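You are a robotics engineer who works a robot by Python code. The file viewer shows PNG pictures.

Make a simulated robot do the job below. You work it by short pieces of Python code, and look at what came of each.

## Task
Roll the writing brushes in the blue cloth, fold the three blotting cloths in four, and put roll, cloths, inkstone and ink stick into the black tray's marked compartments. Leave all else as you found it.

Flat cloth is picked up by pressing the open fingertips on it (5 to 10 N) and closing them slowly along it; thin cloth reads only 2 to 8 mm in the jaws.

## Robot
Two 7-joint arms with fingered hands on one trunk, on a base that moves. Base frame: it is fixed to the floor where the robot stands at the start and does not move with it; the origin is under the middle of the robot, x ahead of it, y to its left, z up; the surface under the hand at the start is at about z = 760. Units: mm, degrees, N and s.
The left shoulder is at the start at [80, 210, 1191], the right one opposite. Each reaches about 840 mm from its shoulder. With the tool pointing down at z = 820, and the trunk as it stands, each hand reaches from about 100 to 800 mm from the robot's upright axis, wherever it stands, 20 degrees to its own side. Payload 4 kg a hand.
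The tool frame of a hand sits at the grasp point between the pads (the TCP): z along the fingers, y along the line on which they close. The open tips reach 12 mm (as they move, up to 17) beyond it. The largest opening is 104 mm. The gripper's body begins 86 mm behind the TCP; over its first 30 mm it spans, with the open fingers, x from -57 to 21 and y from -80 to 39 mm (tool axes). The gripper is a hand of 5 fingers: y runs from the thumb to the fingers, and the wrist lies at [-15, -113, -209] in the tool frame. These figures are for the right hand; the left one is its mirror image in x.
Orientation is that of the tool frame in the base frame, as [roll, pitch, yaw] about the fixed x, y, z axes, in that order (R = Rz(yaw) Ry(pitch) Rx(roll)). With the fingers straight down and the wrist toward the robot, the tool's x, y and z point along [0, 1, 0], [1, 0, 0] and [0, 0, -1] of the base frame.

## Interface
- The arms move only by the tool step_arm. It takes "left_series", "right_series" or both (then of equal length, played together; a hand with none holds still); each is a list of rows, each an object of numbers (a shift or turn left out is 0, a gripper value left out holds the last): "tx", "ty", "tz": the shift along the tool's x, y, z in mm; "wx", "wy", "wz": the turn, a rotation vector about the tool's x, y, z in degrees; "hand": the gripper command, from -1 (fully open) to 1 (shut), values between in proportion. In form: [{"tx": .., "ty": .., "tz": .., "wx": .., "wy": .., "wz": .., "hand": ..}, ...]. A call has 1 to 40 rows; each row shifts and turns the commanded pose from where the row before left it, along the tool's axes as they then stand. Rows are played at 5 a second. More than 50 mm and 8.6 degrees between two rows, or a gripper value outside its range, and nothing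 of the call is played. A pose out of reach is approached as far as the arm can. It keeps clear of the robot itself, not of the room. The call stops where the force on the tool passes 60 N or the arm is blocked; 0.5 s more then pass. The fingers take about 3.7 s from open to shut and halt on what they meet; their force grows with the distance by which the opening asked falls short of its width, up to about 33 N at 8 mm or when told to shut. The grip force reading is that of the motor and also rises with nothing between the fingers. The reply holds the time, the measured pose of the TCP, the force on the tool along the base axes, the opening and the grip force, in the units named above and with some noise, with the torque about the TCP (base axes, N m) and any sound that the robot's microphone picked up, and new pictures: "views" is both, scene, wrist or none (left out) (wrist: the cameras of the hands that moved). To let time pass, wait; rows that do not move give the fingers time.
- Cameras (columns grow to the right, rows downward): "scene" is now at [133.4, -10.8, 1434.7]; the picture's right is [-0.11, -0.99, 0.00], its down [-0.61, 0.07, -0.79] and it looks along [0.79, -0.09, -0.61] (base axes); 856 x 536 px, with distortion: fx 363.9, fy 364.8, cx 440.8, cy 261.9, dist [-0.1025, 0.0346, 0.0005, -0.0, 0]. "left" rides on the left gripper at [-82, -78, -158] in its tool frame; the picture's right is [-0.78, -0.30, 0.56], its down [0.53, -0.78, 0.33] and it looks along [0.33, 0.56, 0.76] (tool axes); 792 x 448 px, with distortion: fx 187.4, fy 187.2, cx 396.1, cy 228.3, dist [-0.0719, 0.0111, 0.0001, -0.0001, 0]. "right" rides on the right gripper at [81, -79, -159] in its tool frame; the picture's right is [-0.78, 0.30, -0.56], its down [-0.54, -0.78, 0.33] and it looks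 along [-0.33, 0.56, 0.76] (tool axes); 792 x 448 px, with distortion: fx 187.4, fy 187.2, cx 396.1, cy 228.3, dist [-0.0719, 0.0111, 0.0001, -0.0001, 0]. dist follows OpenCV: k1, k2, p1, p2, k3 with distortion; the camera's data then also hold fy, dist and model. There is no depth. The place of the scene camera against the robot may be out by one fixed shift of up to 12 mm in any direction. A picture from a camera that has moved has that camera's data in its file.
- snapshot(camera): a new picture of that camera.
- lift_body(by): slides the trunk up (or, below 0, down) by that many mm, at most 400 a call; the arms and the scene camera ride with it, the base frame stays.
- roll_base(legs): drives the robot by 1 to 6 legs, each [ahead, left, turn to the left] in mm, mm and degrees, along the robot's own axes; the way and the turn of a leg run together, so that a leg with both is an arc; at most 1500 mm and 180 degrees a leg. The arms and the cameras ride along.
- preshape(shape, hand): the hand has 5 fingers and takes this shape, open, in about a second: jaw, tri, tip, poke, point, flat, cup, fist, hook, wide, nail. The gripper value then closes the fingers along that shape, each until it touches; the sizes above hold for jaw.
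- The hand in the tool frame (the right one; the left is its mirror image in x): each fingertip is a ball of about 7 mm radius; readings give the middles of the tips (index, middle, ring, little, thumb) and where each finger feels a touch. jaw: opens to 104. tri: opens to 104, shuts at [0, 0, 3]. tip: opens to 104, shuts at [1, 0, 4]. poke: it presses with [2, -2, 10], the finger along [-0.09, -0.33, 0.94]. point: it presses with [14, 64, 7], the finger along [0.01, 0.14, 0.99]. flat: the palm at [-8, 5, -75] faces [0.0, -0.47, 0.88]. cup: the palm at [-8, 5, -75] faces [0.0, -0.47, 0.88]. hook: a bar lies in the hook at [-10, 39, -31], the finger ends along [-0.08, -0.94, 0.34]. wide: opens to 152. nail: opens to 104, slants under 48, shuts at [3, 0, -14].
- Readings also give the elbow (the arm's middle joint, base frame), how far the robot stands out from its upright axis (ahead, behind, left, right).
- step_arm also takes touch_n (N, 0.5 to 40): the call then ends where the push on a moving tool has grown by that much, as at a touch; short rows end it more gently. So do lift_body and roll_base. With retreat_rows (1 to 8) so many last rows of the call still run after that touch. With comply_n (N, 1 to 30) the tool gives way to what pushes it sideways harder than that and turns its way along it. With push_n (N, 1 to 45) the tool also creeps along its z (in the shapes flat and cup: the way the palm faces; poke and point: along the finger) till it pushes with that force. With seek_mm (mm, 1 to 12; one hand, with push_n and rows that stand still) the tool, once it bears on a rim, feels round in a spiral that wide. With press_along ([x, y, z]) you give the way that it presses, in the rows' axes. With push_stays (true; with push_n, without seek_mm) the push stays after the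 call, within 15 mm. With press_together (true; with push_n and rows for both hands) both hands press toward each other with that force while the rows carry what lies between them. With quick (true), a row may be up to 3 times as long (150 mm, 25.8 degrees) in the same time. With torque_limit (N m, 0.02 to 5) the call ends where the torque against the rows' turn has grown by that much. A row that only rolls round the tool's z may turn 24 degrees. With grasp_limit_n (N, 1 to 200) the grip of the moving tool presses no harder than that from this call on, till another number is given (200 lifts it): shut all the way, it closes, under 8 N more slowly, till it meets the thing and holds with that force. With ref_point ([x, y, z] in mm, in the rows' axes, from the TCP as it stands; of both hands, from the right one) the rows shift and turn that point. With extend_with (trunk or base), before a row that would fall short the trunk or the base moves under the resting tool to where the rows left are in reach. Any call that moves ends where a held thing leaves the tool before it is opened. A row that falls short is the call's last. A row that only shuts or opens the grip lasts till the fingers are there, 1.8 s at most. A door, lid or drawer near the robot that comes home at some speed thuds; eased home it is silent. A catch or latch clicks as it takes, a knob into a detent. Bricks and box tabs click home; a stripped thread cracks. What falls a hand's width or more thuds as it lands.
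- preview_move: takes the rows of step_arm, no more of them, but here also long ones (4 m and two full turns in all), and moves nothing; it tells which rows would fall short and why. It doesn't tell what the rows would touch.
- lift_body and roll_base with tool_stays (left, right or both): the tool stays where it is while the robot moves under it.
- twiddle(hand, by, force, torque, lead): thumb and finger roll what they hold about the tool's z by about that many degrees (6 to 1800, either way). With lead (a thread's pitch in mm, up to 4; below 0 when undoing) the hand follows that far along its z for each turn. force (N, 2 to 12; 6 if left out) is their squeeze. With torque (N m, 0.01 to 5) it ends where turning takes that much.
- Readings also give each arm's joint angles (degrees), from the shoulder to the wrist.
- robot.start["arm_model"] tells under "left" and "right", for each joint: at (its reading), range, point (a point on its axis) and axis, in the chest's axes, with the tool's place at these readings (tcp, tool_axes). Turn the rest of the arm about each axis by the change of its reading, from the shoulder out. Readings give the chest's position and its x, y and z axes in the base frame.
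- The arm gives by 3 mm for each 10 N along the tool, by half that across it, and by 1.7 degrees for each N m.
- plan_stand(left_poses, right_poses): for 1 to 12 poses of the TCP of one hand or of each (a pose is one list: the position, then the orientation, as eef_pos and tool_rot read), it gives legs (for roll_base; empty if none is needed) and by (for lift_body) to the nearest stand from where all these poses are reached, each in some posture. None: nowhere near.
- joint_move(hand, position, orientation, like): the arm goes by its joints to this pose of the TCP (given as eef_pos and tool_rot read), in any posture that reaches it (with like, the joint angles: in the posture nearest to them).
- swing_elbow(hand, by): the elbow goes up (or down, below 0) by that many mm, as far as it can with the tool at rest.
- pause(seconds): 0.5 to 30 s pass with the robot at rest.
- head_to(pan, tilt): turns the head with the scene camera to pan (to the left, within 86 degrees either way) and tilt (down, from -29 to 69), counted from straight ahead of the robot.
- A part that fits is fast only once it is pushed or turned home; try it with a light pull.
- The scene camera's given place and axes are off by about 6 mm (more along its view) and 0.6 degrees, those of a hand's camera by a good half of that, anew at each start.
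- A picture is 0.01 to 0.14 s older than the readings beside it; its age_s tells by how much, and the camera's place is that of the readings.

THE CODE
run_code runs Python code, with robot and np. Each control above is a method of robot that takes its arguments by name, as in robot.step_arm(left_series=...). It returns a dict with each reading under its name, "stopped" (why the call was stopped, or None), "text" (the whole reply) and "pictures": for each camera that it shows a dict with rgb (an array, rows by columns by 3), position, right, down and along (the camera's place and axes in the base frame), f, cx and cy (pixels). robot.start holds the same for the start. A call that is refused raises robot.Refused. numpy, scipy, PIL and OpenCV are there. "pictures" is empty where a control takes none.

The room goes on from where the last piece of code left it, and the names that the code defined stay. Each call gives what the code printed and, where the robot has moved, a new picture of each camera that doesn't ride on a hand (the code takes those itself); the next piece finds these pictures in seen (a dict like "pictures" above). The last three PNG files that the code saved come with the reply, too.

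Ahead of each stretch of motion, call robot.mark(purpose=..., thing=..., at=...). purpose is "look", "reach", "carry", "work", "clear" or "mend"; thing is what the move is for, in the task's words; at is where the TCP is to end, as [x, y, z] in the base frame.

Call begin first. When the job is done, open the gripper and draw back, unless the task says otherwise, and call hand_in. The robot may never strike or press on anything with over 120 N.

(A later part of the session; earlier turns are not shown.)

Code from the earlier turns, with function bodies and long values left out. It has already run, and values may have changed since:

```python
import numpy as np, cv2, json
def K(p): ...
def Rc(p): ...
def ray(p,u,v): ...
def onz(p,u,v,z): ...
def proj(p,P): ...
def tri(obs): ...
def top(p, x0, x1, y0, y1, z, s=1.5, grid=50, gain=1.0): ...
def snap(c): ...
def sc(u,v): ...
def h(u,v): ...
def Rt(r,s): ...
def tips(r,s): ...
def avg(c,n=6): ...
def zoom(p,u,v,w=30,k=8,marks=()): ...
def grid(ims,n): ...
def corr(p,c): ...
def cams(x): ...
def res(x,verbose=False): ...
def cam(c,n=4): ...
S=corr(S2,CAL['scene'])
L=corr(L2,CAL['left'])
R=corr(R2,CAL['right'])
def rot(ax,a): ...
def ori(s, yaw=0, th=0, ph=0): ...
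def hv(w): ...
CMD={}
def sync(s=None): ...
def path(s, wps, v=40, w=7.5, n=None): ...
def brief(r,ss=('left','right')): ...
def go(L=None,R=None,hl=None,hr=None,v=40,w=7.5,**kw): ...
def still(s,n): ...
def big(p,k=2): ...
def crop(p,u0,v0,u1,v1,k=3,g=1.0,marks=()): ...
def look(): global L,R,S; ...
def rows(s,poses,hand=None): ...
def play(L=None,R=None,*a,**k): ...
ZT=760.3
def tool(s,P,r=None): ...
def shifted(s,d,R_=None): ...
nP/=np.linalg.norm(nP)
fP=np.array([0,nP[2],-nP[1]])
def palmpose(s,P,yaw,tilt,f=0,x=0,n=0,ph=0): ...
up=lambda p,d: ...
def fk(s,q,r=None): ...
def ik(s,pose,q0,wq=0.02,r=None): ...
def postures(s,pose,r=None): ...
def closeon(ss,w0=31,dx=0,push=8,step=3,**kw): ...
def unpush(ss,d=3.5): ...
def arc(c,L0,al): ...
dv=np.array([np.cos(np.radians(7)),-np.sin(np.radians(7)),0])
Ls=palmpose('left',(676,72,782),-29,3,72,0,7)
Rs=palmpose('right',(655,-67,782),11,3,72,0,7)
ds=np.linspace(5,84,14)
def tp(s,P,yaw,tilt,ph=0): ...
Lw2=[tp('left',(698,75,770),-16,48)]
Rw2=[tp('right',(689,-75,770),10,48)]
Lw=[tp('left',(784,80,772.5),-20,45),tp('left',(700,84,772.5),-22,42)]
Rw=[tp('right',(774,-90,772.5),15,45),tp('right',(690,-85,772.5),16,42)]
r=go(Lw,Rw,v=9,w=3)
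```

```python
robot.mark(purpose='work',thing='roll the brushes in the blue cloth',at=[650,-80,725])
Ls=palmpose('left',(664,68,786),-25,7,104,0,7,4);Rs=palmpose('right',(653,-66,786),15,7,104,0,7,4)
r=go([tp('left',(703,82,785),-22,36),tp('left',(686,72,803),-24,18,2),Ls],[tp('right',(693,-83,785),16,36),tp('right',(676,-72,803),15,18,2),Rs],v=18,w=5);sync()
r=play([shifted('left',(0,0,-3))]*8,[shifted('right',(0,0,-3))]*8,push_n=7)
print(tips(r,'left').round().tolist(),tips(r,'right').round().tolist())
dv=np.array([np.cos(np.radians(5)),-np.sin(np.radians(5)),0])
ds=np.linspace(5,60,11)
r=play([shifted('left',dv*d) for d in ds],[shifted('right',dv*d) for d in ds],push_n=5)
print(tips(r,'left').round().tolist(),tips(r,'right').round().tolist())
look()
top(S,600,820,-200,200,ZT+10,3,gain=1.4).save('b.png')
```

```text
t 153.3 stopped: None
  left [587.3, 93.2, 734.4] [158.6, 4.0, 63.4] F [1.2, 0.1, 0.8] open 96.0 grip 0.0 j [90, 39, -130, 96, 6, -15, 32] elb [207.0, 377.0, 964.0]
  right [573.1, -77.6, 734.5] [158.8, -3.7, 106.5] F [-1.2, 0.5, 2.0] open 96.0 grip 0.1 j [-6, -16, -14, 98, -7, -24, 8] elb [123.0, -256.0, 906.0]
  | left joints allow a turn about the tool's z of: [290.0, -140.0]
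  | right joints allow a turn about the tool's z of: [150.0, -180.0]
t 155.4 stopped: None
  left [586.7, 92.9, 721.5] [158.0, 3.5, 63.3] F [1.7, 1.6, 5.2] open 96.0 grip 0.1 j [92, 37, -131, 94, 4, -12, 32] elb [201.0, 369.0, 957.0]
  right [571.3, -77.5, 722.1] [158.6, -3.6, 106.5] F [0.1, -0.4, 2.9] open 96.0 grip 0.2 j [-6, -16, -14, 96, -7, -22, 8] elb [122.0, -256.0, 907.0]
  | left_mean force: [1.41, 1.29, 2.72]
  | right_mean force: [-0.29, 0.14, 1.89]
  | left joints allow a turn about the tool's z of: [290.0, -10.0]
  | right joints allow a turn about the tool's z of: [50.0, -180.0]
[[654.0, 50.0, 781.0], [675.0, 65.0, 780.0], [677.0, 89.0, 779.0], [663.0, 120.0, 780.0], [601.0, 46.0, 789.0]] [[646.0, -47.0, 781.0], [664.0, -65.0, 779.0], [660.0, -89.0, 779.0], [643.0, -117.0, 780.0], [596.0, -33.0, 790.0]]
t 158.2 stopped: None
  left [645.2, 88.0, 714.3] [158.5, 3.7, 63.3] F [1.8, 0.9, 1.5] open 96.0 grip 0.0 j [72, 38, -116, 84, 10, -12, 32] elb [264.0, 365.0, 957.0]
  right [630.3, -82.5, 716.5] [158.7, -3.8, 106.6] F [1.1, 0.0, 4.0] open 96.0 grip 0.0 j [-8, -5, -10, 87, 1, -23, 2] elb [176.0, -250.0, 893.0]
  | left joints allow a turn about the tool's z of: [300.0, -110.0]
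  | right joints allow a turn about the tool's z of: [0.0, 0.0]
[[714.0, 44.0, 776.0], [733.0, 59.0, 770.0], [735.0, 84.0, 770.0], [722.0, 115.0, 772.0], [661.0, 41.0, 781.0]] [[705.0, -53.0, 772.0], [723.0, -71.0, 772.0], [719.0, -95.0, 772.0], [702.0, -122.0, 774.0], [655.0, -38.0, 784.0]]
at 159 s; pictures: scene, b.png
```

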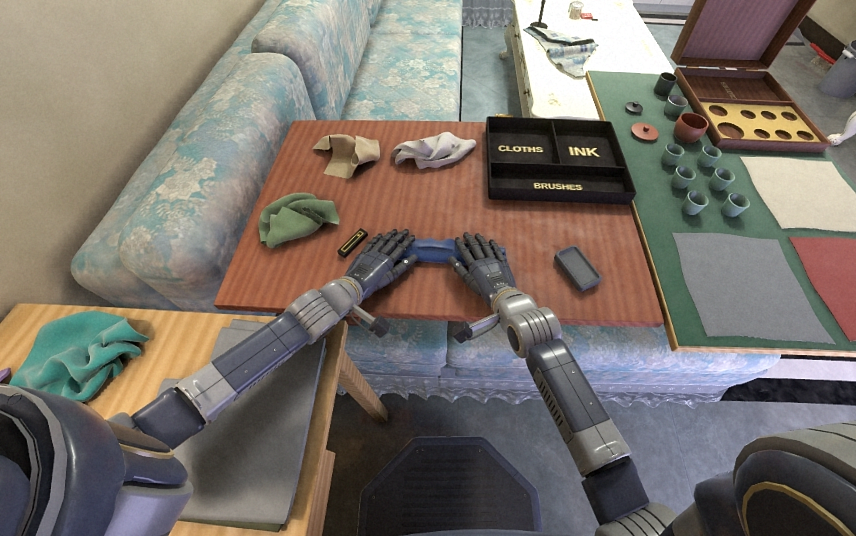

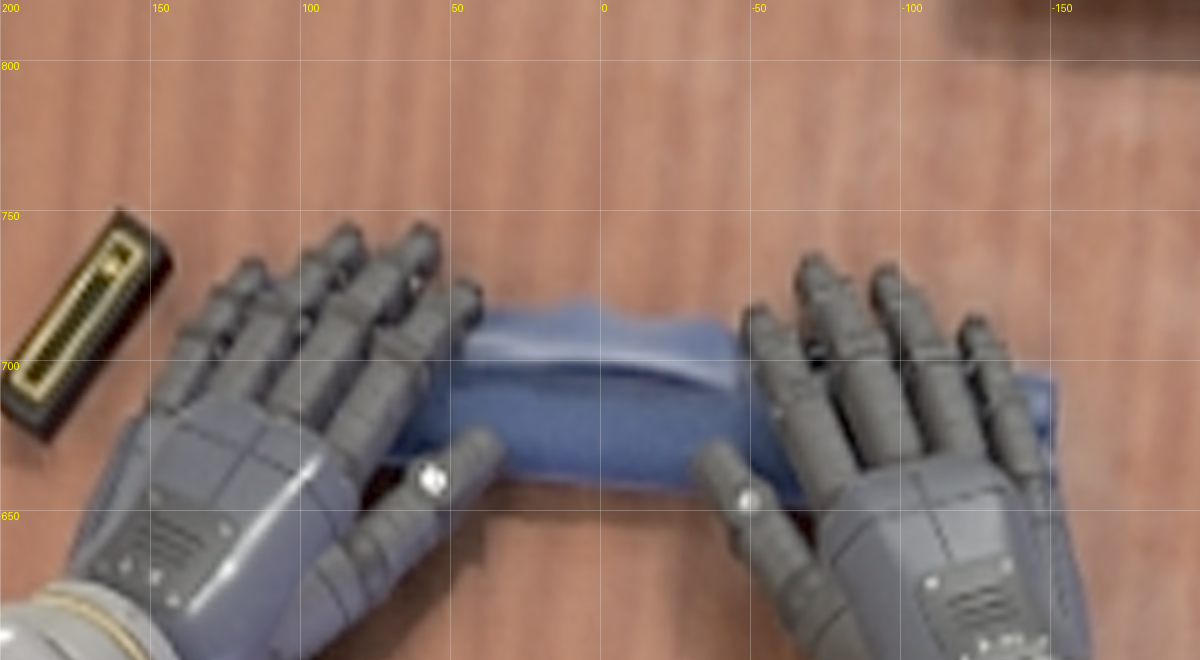

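```python
def pivot(s,d,q,R_):
    p0,R0_=CMD[s];P=p0+R0_@q+np.array(d);return (P-R_@q,R_)
qq=lambda s,f,x:np.array([8 if s=='left' else -8,5,-75.])+f*fP+7*nP+[x if s=='left' else -x,0,0]
ds=np.linspace(5,62,11)
k=np.minimum(1,np.arange(1,12)/4)
Lp=[pivot('left',dv*d+[0,0,1.5*a],qq('left',80,15),ori('left',-25,-28.1+7-4*a,4+3*a)) for d,a in zip(ds,k)]
Rp=[pivot('right',dv*d+[0,0,1.5*a],qq('right',80,15),ori('right',15,-28.1+7-4*a,4+3*a)) for d,a in zip(ds,k)]
r=play(Lp,Rp,push_n=5)
print(tips(r,'left').round().tolist(),tips(r,'right').round().tolist())
look()
top(S,620,840,-200,200,ZT+10,3,gain=1.4).save('b.png')
```

```text
t 161.8 stopped: None
  left [707.3, 78.4, 710.5] [154.4, 6.5, 61.8] F [-0.6, -0.1, 6.5] open 0.0 grip 0.1 j [54, 42, -106, 68, 16, -1, 36] elb [326.0, 355.0, 968.0]
  right [694.3, -84.8, 711.1] [154.4, -6.5, 108.1] F [0.2, 1.8, 6.8] open 0.0 grip 0.0 j [-8, 5, -6, 73, 26, -18, -21] elb [230.0, -242.0, 889.0]
  | left joints allow a turn about the tool's z of: [300.0, -200.0]
  | right joints allow a turn about the tool's z of: [0.0, 0.0]
[[772.0, 39.0, 775.0], [792.0, 52.0, 772.0], [794.0, 77.0, 770.0], [783.0, 108.0, 770.0], [720.0, 36.0, 781.0]] [[764.0, -57.0, 775.0], [783.0, -75.0, 773.0], [780.0, -100.0, 770.0], [764.0, -127.0, 770.0], [714.0, -45.0, 783.0]]
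at 162 s; pictures: scene, b.png
```

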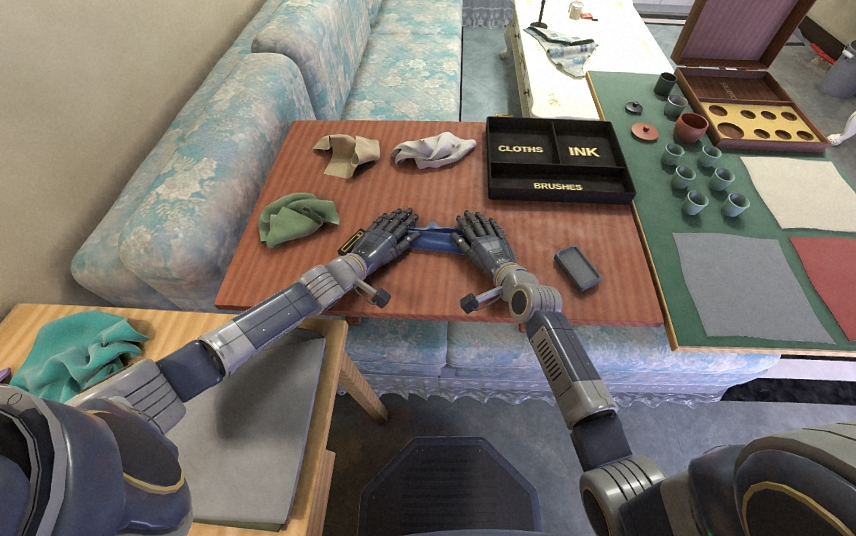

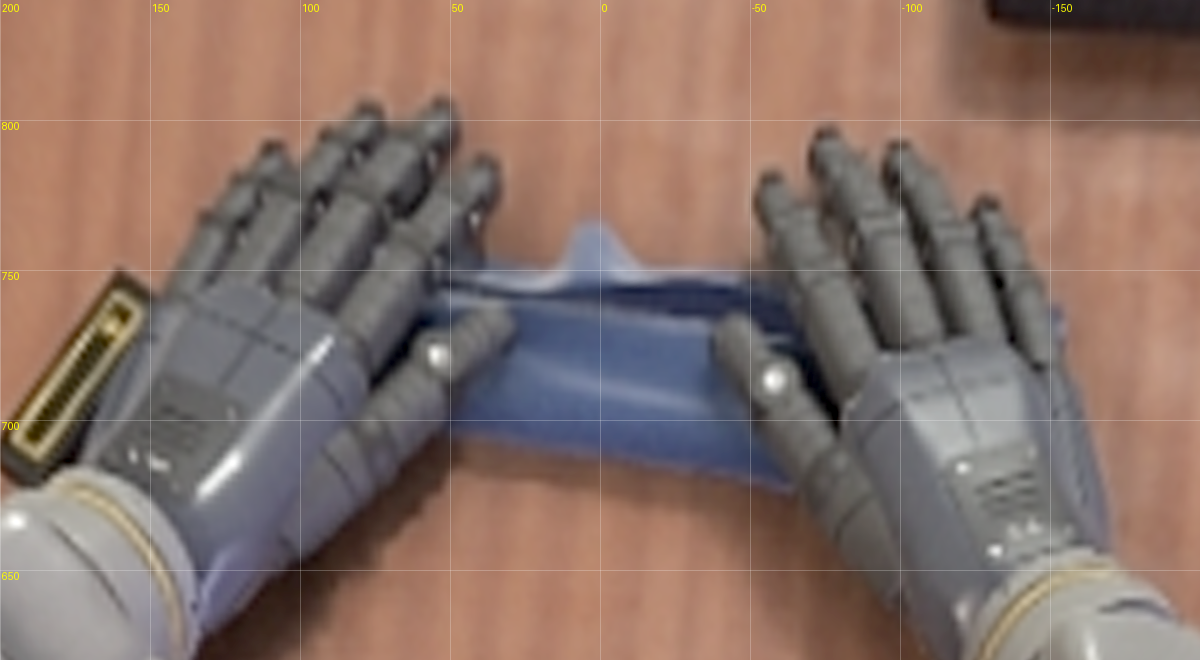

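```python
robot.mark(purpose='clear',thing='the roll',at=[690,-150,850])
unpush(['left','right'],2)
pl=CMD['left'][0].copy();pr=CMD['right'][0].copy()
r=go([(pl+[0,0,25],None),((690,190,860),ori('left',-15,0,8))],[(pr+[0,0,25],None),((680,-190,860),ori('right',8,0,8))],v=25,w=6)
for s in('left','right'): ST=robot.preshape(shape='jaw',hand=s)
sync();look()
grid([top(S,640,800,-190,180,ZT+10,4,gain=1.5,grid=20),top(L,640,800,-190,180,ZT+10,4,gain=1.5,grid=20)],1).save('a.png')
grid([crop(L,420,100,760,350,2.6,1.7),crop(R,40,100,380,350,2.6,1.7)],2).save('b.png')
```

```text
t 164.9 stopped: None
  left [690.3, 190.6, 859.8] [-179.5, 7.8, 75.4] F [0.8, -0.4, 0.9] open 0.0 grip 0.1 j [56, 86, -111, 90, 74, -32, 31] elb [374.0, 439.0, 1174.0]
  right [679.0, -189.9, 858.5] [-179.6, -8.0, 97.8] F [0.8, 0.6, 1.6] open 0.0 grip 0.0 j [0, 22, 2, 97, 12, -83, -5] elb [318.0, -239.0, 903.0]
  | left joints allow a turn about the tool's z of: [0.0, -180.0]
  | right joints allow a turn about the tool's z of: [180.0, -170.0]
at 168 s; pictures: scene, a.png, b.png
```

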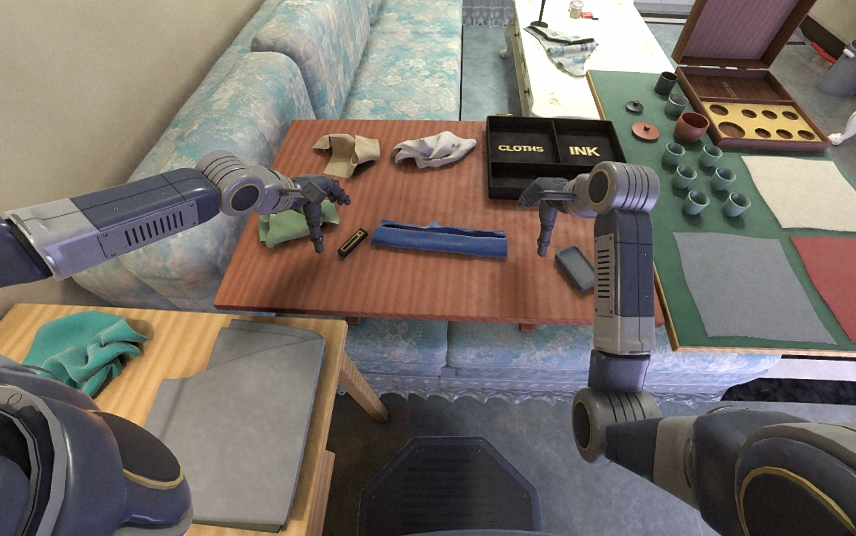

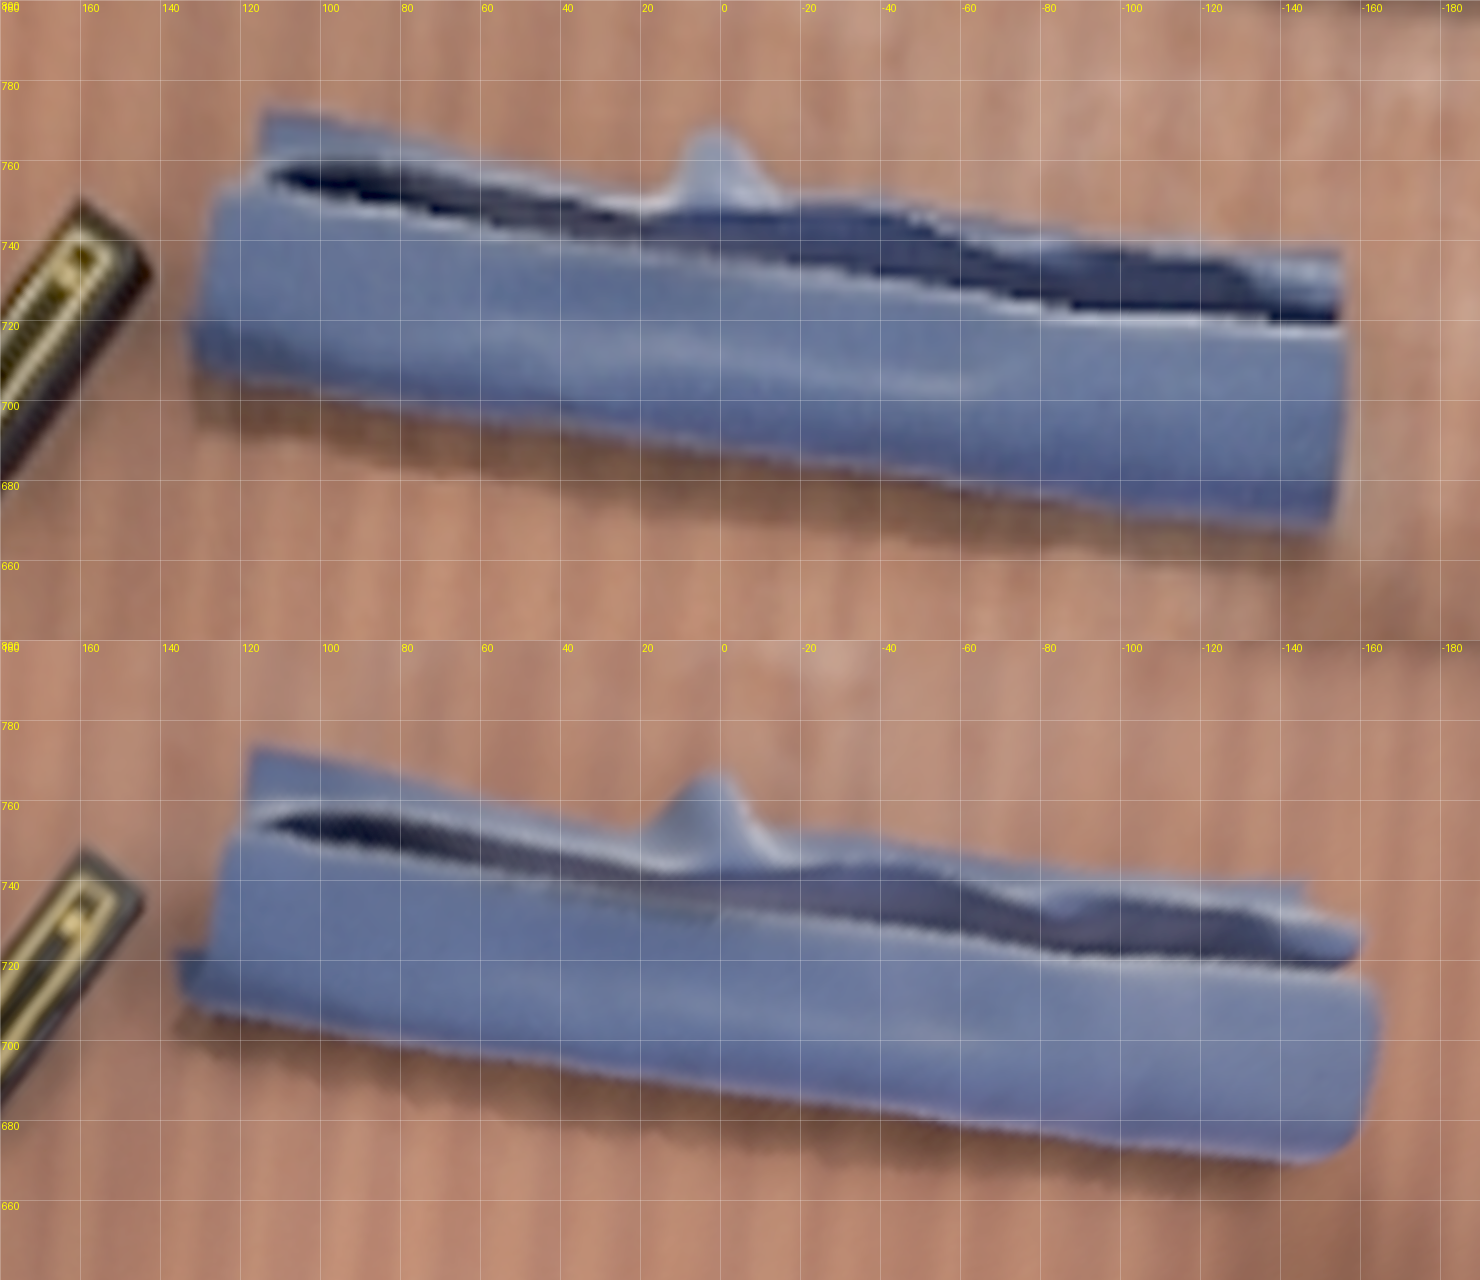

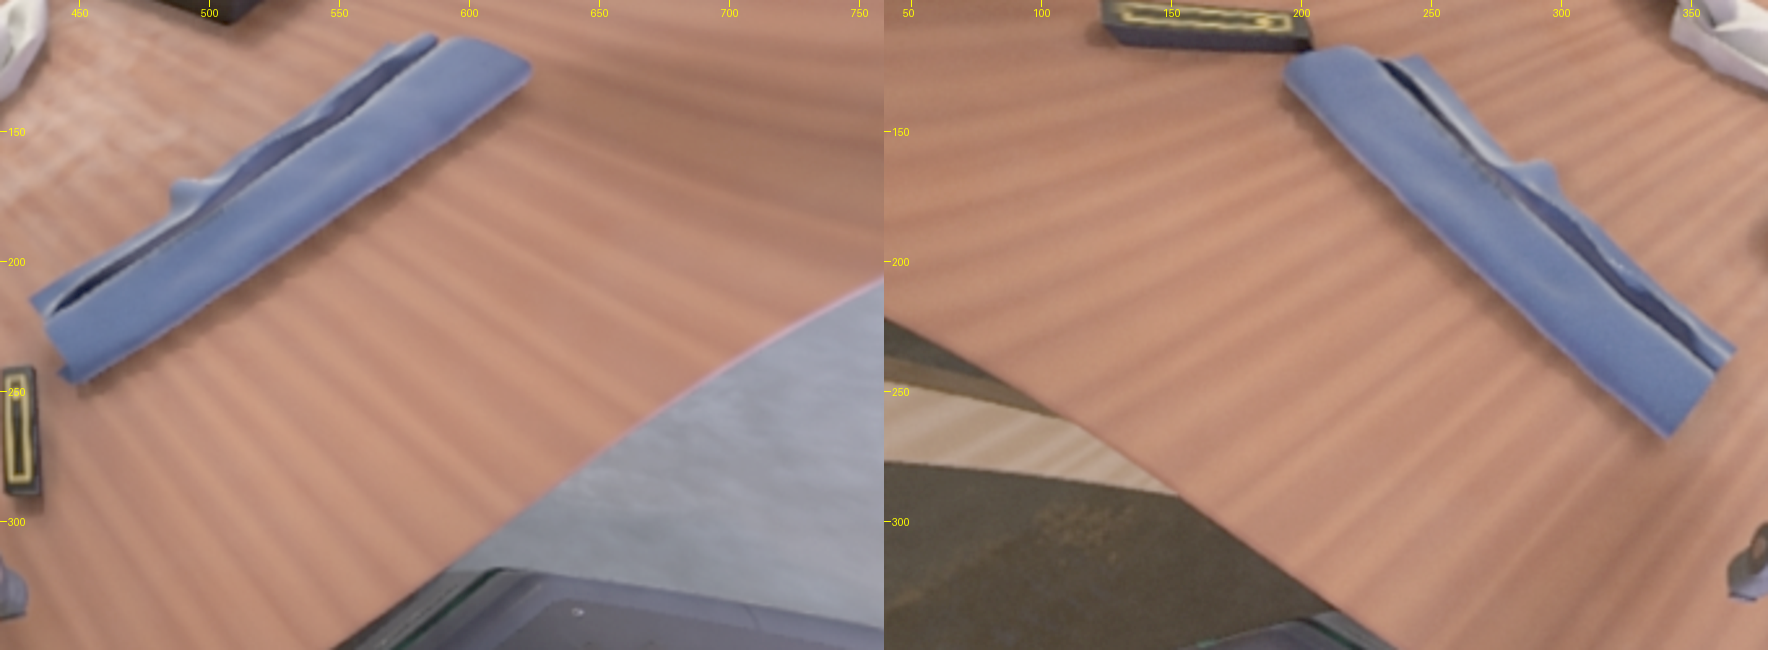

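```python
robot.mark(purpose='work',thing='slide the roll back so its end lies flat',at=[672,8,777])
Rr=ori('right',-8,-10,0)
r=go(R=[((700,-60,835),ori('right',-4,-8,2)),((708,4,810),Rr),((709,4,778.5),None)],hr=hv(50),v=18,w=5);sync('right')
print(tips(r,'right').round().tolist())
r=play(R=still('right',4),hr=[hv(46),hv(42),hv(40),hv(40)])
r=go(R=[(CMD['right'][0]+[-38,5,0],None)],v=6)
look()
grid([top(S,600,800,-190,180,ZT+5,2.4,gain=1.5,grid=20),top(L,600,800,-190,180,ZT+5,2.4,gain=1.5,grid=20)],2).save('a.png')
```

```text
t 171.8 stopped: None
  right [708.4, 4.5, 778.2] [170.0, 0.3, 82.0] F [1.2, 0.4, 2.2] open 48.8 grip 0.0 j [-29, 28, -12, 69, -31, -66, 54] elb [333.0, -184.0, 914.0]
  | right_touch: [-, -, -, -, [4.2, -36.3, 11.1]]
  | right joints allow a turn about the tool's z of: [80.0, -140.0]
[[741.0, 6.0, 780.0], [738.0, -11.0, 780.0], [737.0, -27.0, 784.0], [734.0, -42.0, 796.0], [677.0, 9.0, 770.0]]
t 173.2 stopped: None
  right [709.0, 4.4, 779.3] [169.8, 0.2, 82.1] F [1.8, 0.9, 2.6] open 26.8 grip 1.8 j [-29, 28, -12, 69, -32, -66, 54] elb [333.0, -184.0, 914.0]
  | left_mean force: [0.76, -0.29, 1.07]
  | right_mean force: [1.42, 0.72, 2.31]
  | right joints allow a turn about the tool's z of: [80.0, -140.0]
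t 175.2 stopped: None
  right [670.9, 9.2, 779.9] [169.7, 0.2, 82.1] F [2.8, 1.0, 3.5] open 26.8 grip 1.2 j [-32, 23, -13, 76, -33, -70, 57] elb [310.0, -192.0, 904.0]
  | right joints allow a turn about the tool's z of: [90.0, -170.0]
at 176 s; pictures: scene, a.png
```

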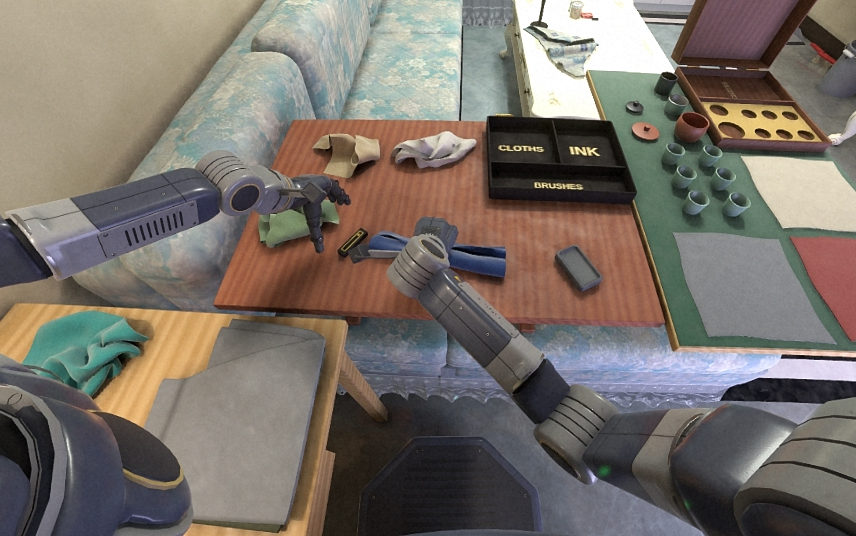

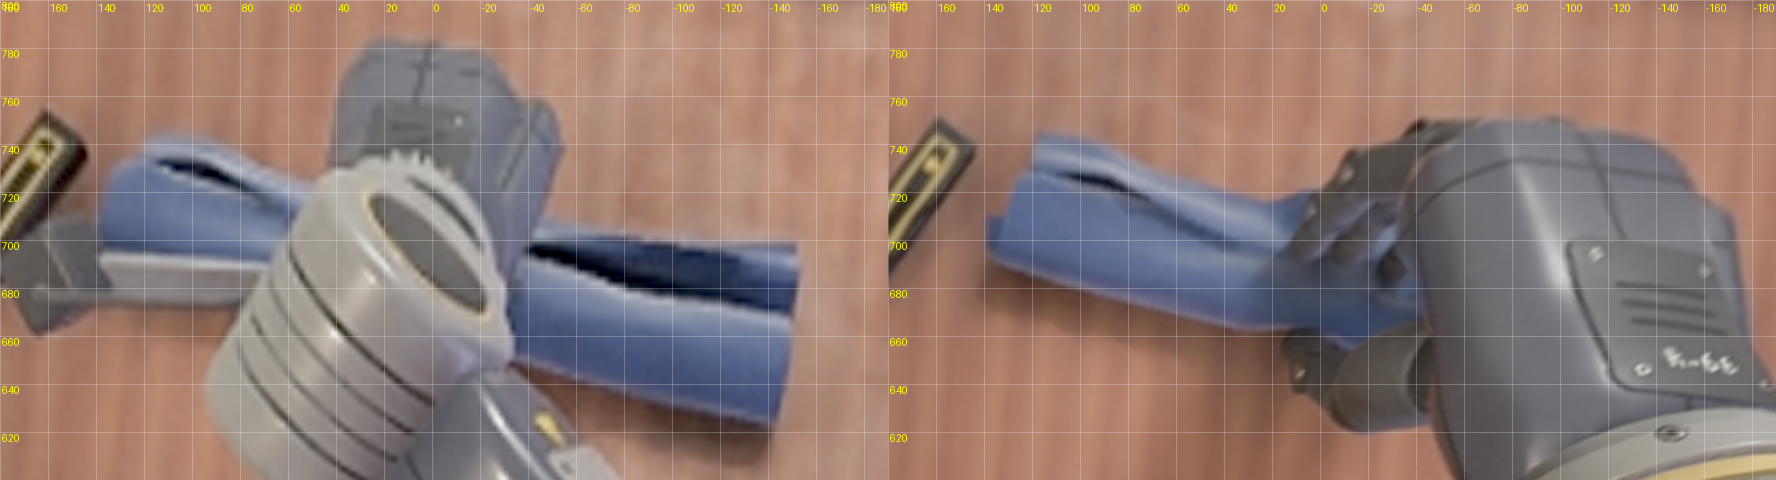

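```python
print(ST['right_fingertips'])
grid([crop(L,420,120,720,320,3,1.7),crop(R,220,130,520,330,3,1.7)],2).save('a.png')
```

```text
[[5.4, 20.3, 4.4], [-10.8, 20.1, 4.7], [-26.8, 15.1, -0.3], [-43.1, 16.8, -12.2], [0.2, -18.7, 1.4]]
at 176 s; pictures: a.png
```

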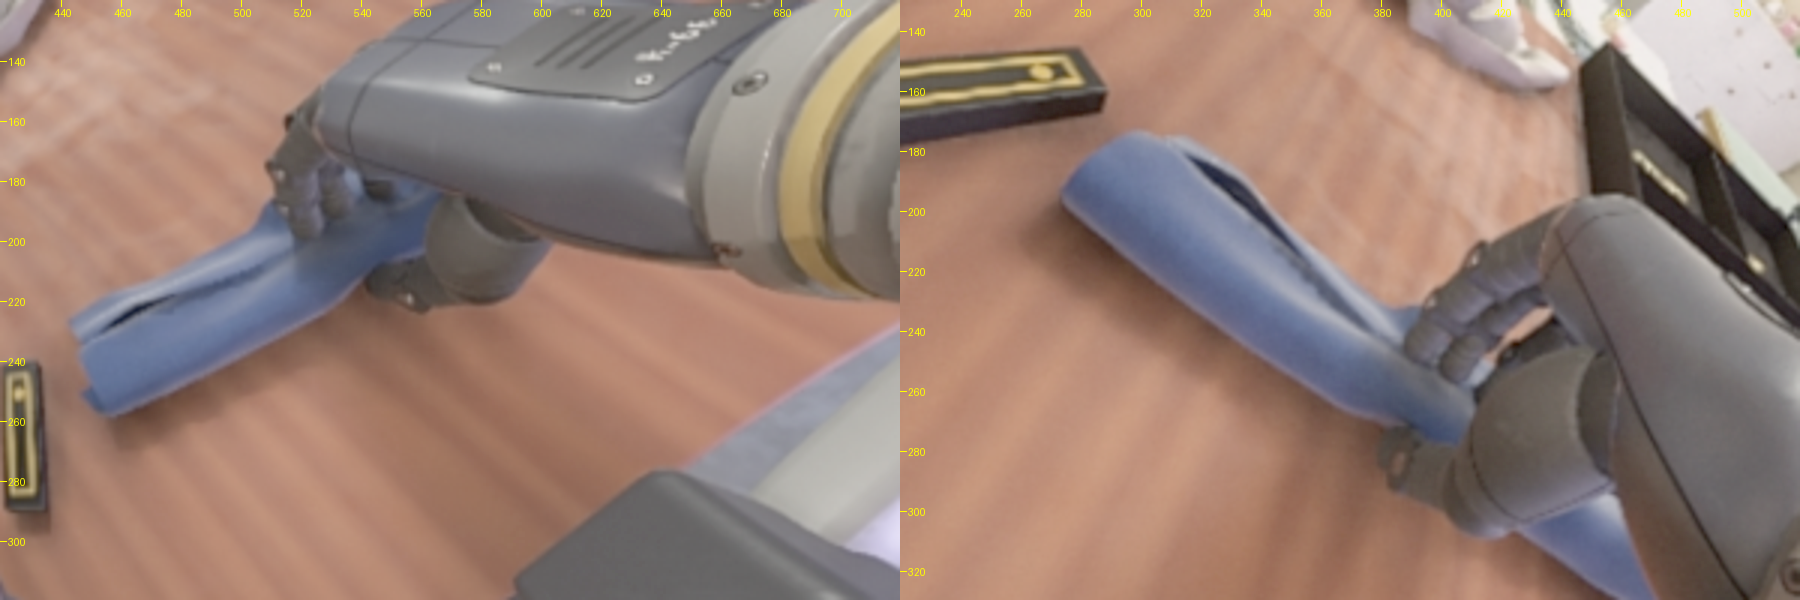

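```python
robot.mark(purpose='work',thing='smooth out the loose end of the blue cloth',at=[655,-100,785])
sync('right');pr=CMD['right'][0].copy()
r=play(R=[(pr+d,CMD['right'][1]) for d in([0,0,0],[0,0,0],[0,0,1],[0,0,4])],hr=[hv(36),hv(44),hv(50),hv(56)])
def ft(s,P,R_,w):  # TCP pose that puts the index/middle fingertips at P
    q=np.array([2.5 if s=='left' else -2.5,w/2+7.3,4.]);return (np.array(P,float)-R_@q,R_)
Rl=ori('left',-14,10,3);Rr=ori('right',-8,10,3)
Rp=path('right',[(pr+[0,0,28],None),ft('right',(703,-102,808),Rr,84)],14,4)
Lp=still('left',3)+path('left',[ft('left',(744,92,808),Rl,84)],14,4,n=len(Rp)-1)
r=play(Lp,Rp,hv(84),hv(84));sync()
print(tips(r,'left').round().tolist(),tips(r,'right').round().tolist())
look()
grid([top(L,620,780,-190,180,ZT+1,4,gain=1.5,grid=20),top(R,620,780,-190,180,ZT+1,4,gain=1.5,grid=20)],1).save('a.png')
```

```text
t 178.6 stopped: None
  right [671.1, 8.9, 781.7] [170.0, 0.3, 82.0] F [2.2, 1.5, -0.1] open 54.2 grip 0.1 j [-32, 23, -13, 76, -33, -70, 56] elb [311.0, -192.0, 905.0]
  | right joints allow a turn about the tool's z of: [100.0, -170.0]
t 181.8 stopped: None
  left [697.1, 101.1, 819.9] [-170.0, 2.9, 76.4] F [1.0, 0.6, 0.5] open 83.0 grip 0.0 j [35, 83, -111, 81, 67, -45, 46] elb [457.0, 365.0, 1157.0]
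  right [656.0, -93.0, 818.8] [-169.8, -3.0, 81.3] F [0.4, 0.9, 0.5] open 82.0 grip 0.1 j [-19, 25, -2, 88, -10, -88, 29] elb [326.0, -206.0, 908.0]
  | left joints allow a turn about the tool's z of: [100.0, -130.0]
  | right joints allow a turn about the tool's z of: [120.0, -150.0]
[[742.0, 84.0, 808.0], [746.0, 100.0, 807.0], [752.0, 116.0, 809.0], [757.0, 131.0, 824.0], [648.0, 113.0, 826.0]] [[705.0, -94.0, 806.0], [702.0, -111.0, 805.0], [700.0, -128.0, 809.0], [701.0, -144.0, 822.0], [606.0, -86.0, 824.0]]
at 182 s; pictures: scene, a.png
```

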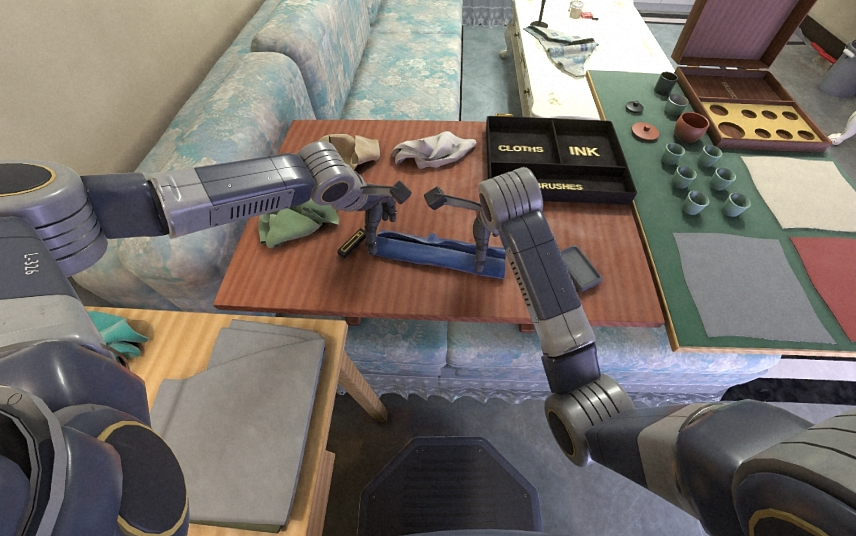

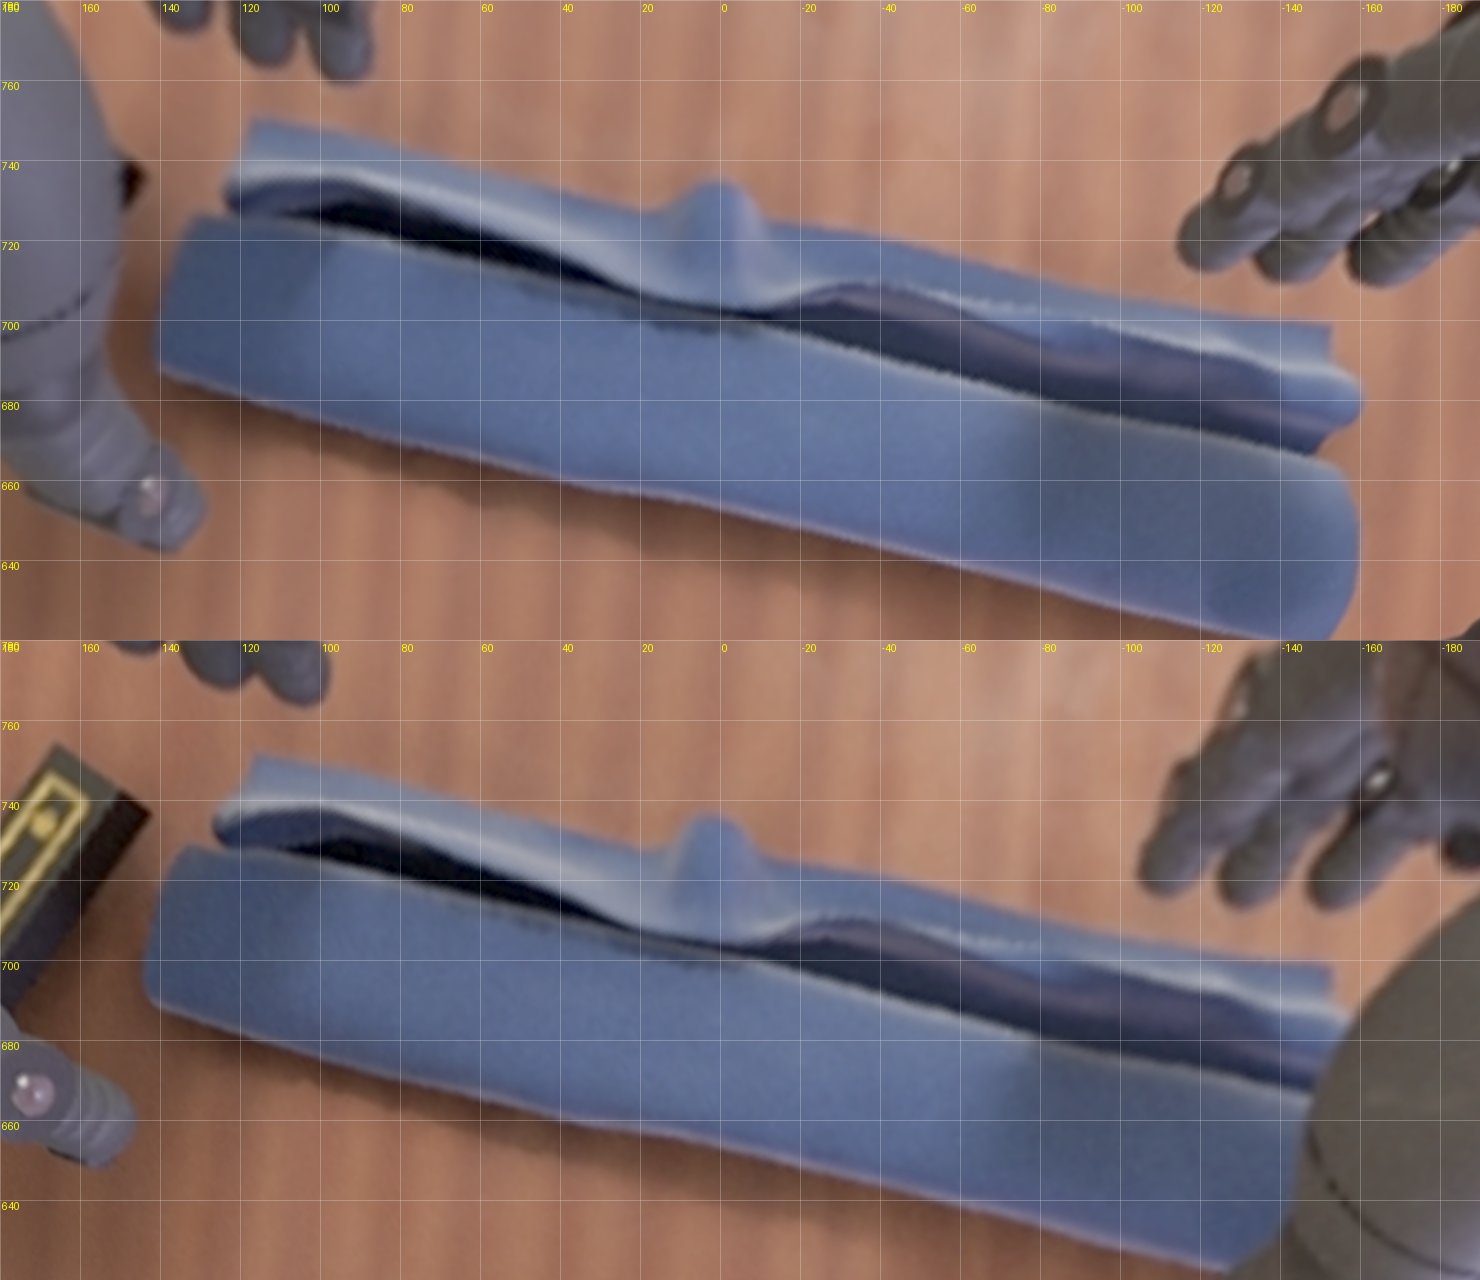

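```python
Rr=ori('right',-10,10,3)
r=go([ft('left',(739,84,785),Rl,84),ft('left',(738,84,772),Rl,84)],[ft('right',(702,-100,785),Rr,84),ft('right',(701,-100,772),Rr,84)],v=7)
r=play(still('left',4),still('right',4),push_n=5)
print(tips(r,'left').round().tolist(),tips(r,'right').round().tolist())
dv=np.array([np.cos(np.radians(10)),-np.sin(np.radians(10)),0])
r=play([shifted('left',dv*d) for d in np.linspace(4,30,7)],[shifted('right',dv*d) for d in np.linspace(5,40,7)],push_n=4)
look()
grid([top(L,620,800,-190,180,ZT+1,2.4,gain=1.5,grid=20),top(R,620,800,-190,180,ZT+1,2.4,gain=1.5,grid=20)],2).save('a.png')
```

```text
t 184.2 stopped: None
  left [690.7, 93.9, 785.4] [-170.0, 2.9, 76.4] F [0.5, 0.8, 0.3] open 83.0 grip 0.1 j [33, 79, -114, 79, 62, -43, 49] elb [460.0, 357.0, 1137.0]
  right [653.9, -88.6, 784.6] [-169.6, -2.8, 79.6] F [0.4, 1.1, 1.7] open 82.0 grip 0.0 j [-20, 22, -3, 85, -11, -83, 32] elb [314.0, -209.0, 904.0]
  | left joints allow a turn about the tool's z of: [100.0, -120.0]
  | right joints allow a turn about the tool's z of: [110.0, -140.0]
t 185.2 stopped: None
  left [690.7, 94.0, 780.8] [-170.4, 2.9, 76.4] F [0.4, 0.5, 4.2] open 82.8 grip 0.1 j [33, 78, -114, 79, 61, -42, 50] elb [459.0, 357.0, 1134.0]
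  right [653.6, -88.6, 782.0] [-169.7, -2.8, 79.6] F [0.6, 0.6, 1.5] open 82.0 grip 0.0 j [-20, 22, -3, 84, -11, -82, 33] elb [313.0, -209.0, 904.0]
  | left_mean force: [0.24, 0.76, 1.7]
  | right_mean force: [0.69, 1.02, 1.59]
  | left joints allow a turn about the tool's z of: [90.0, -120.0]
  | right joints allow a turn about the tool's z of: [110.0, -140.0]
[[735.0, 77.0, 769.0], [740.0, 92.0, 769.0], [745.0, 108.0, 771.0], [750.0, 124.0, 785.0], [641.0, 106.0, 786.0]] [[702.0, -91.0, 769.0], [699.0, -108.0, 768.0], [696.0, -125.0, 772.0], [697.0, -141.0, 785.0], [604.0, -80.0, 788.0]]
t 187.2 stopped: None
  left [719.8, 89.4, 780.9] [-170.6, 2.8, 76.5] F [-0.4, 1.4, 5.0] open 83.4 grip 0.0 j [30, 77, -112, 71, 66, -42, 43] elb [470.0, 340.0, 1128.0]
  right [692.5, -95.5, 781.3] [-170.1, -2.9, 79.6] F [-0.1, 0.5, 5.3] open 82.0 grip 0.0 j [-18, 28, -2, 76, -10, -79, 30] elb [342.0, -204.0, 915.0]
  | left joints allow a turn about the tool's z of: [80.0, -100.0]
  | right joints allow a turn about the tool's z of: [90.0, -120.0]
at 187 s; pictures: scene, a.png
```

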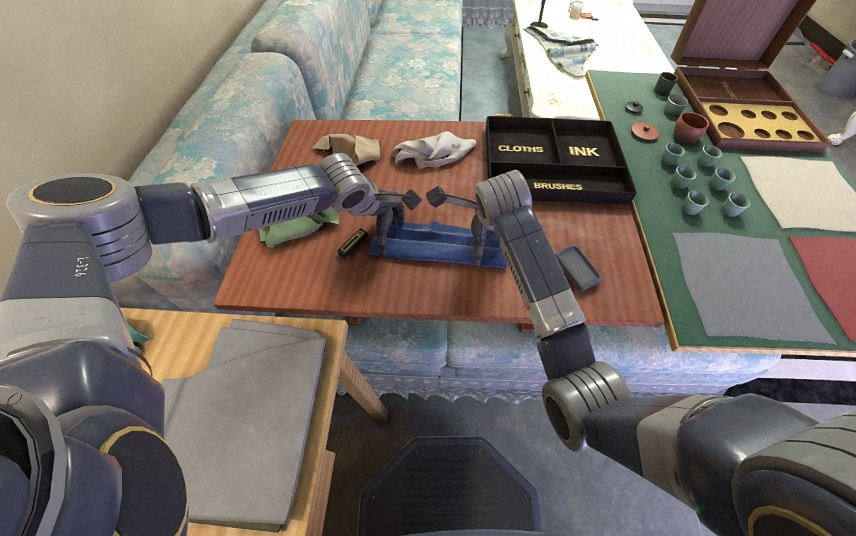

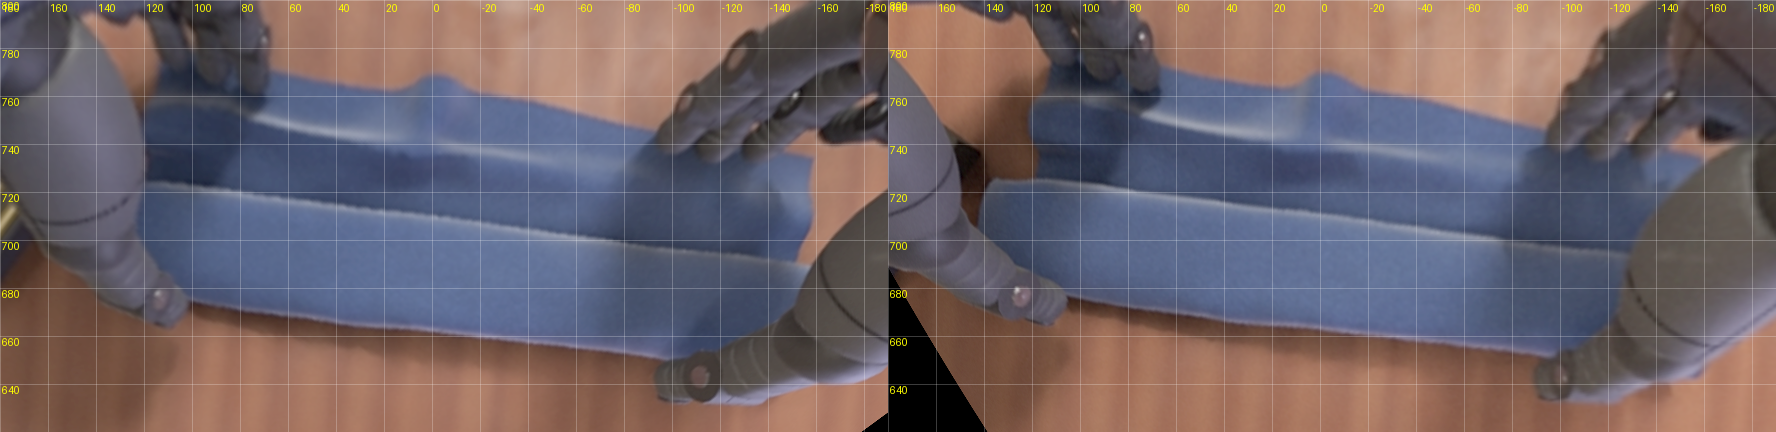

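```python
r=play([shifted('left',dv*d) for d in (3,6,9,10)],[shifted('right',dv*d) for d in (1,2,4,5)],push_n=4)
unpush(['left','right'],2)
robot.mark(purpose='reach',thing='top of the roll',at=[620,-85,735])
r=go([shifted('left',(0,0,20)),((640,108,835),ori('left',-24,-8,2))],[shifted('right',(0,0,20)),((620,-95,835),ori('right',13,-8,2))],hl=-1,hr=-1,v=18,w=5)
for s in('left','right'): ST=robot.preshape(shape='flat',hand=s)
sync();look()
grid([top(L,620,800,-190,180,ZT+8,2.4,gain=1.5,grid=20),top(R,620,800,-190,180,ZT+8,2.4,gain=1.5,grid=20)],2).save('a.png')
```

```text
t 188.5 stopped: None
  left [730.2, 87.1, 781.0] [-170.6, 2.8, 76.3] F [-0.9, 0.3, 5.1] open 83.0 grip 0.0 j [28, 77, -111, 68, 68, -42, 41] elb [473.0, 334.0, 1126.0]
  right [697.3, -96.7, 781.5] [-170.0, -2.9, 79.6] F [1.0, 0.5, 3.8] open 82.2 grip 0.0 j [-17, 29, -2, 75, -10, -79, 30] elb [345.0, -203.0, 917.0]
  | left joints allow a turn about the tool's z of: [70.0, -100.0]
  | right joints allow a turn about the tool's z of: [90.0, -120.0]
t 190.9 stopped: None
  left [640.7, 107.8, 834.8] [172.5, 2.3, 65.9] F [1.7, 0.6, 0.2] open 98.6 grip 0.1 j [56, 75, -115, 104, 32, -36, 55] elb [372.0, 431.0, 1119.0]
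  right [620.5, -95.2, 835.0] [172.1, -2.0, 103.0] F [0.8, -0.8, 0.7] open 96.8 grip 0.1 j [-15, 6, -5, 108, -3, -68, 8] elb [234.0, -240.0, 889.0]
  | left joints allow a turn about the tool's z of: [30.0, -140.0]
  | right joints allow a turn about the tool's z of: [190.0, -210.0]
at 193 s; pictures: scene, a.png
```

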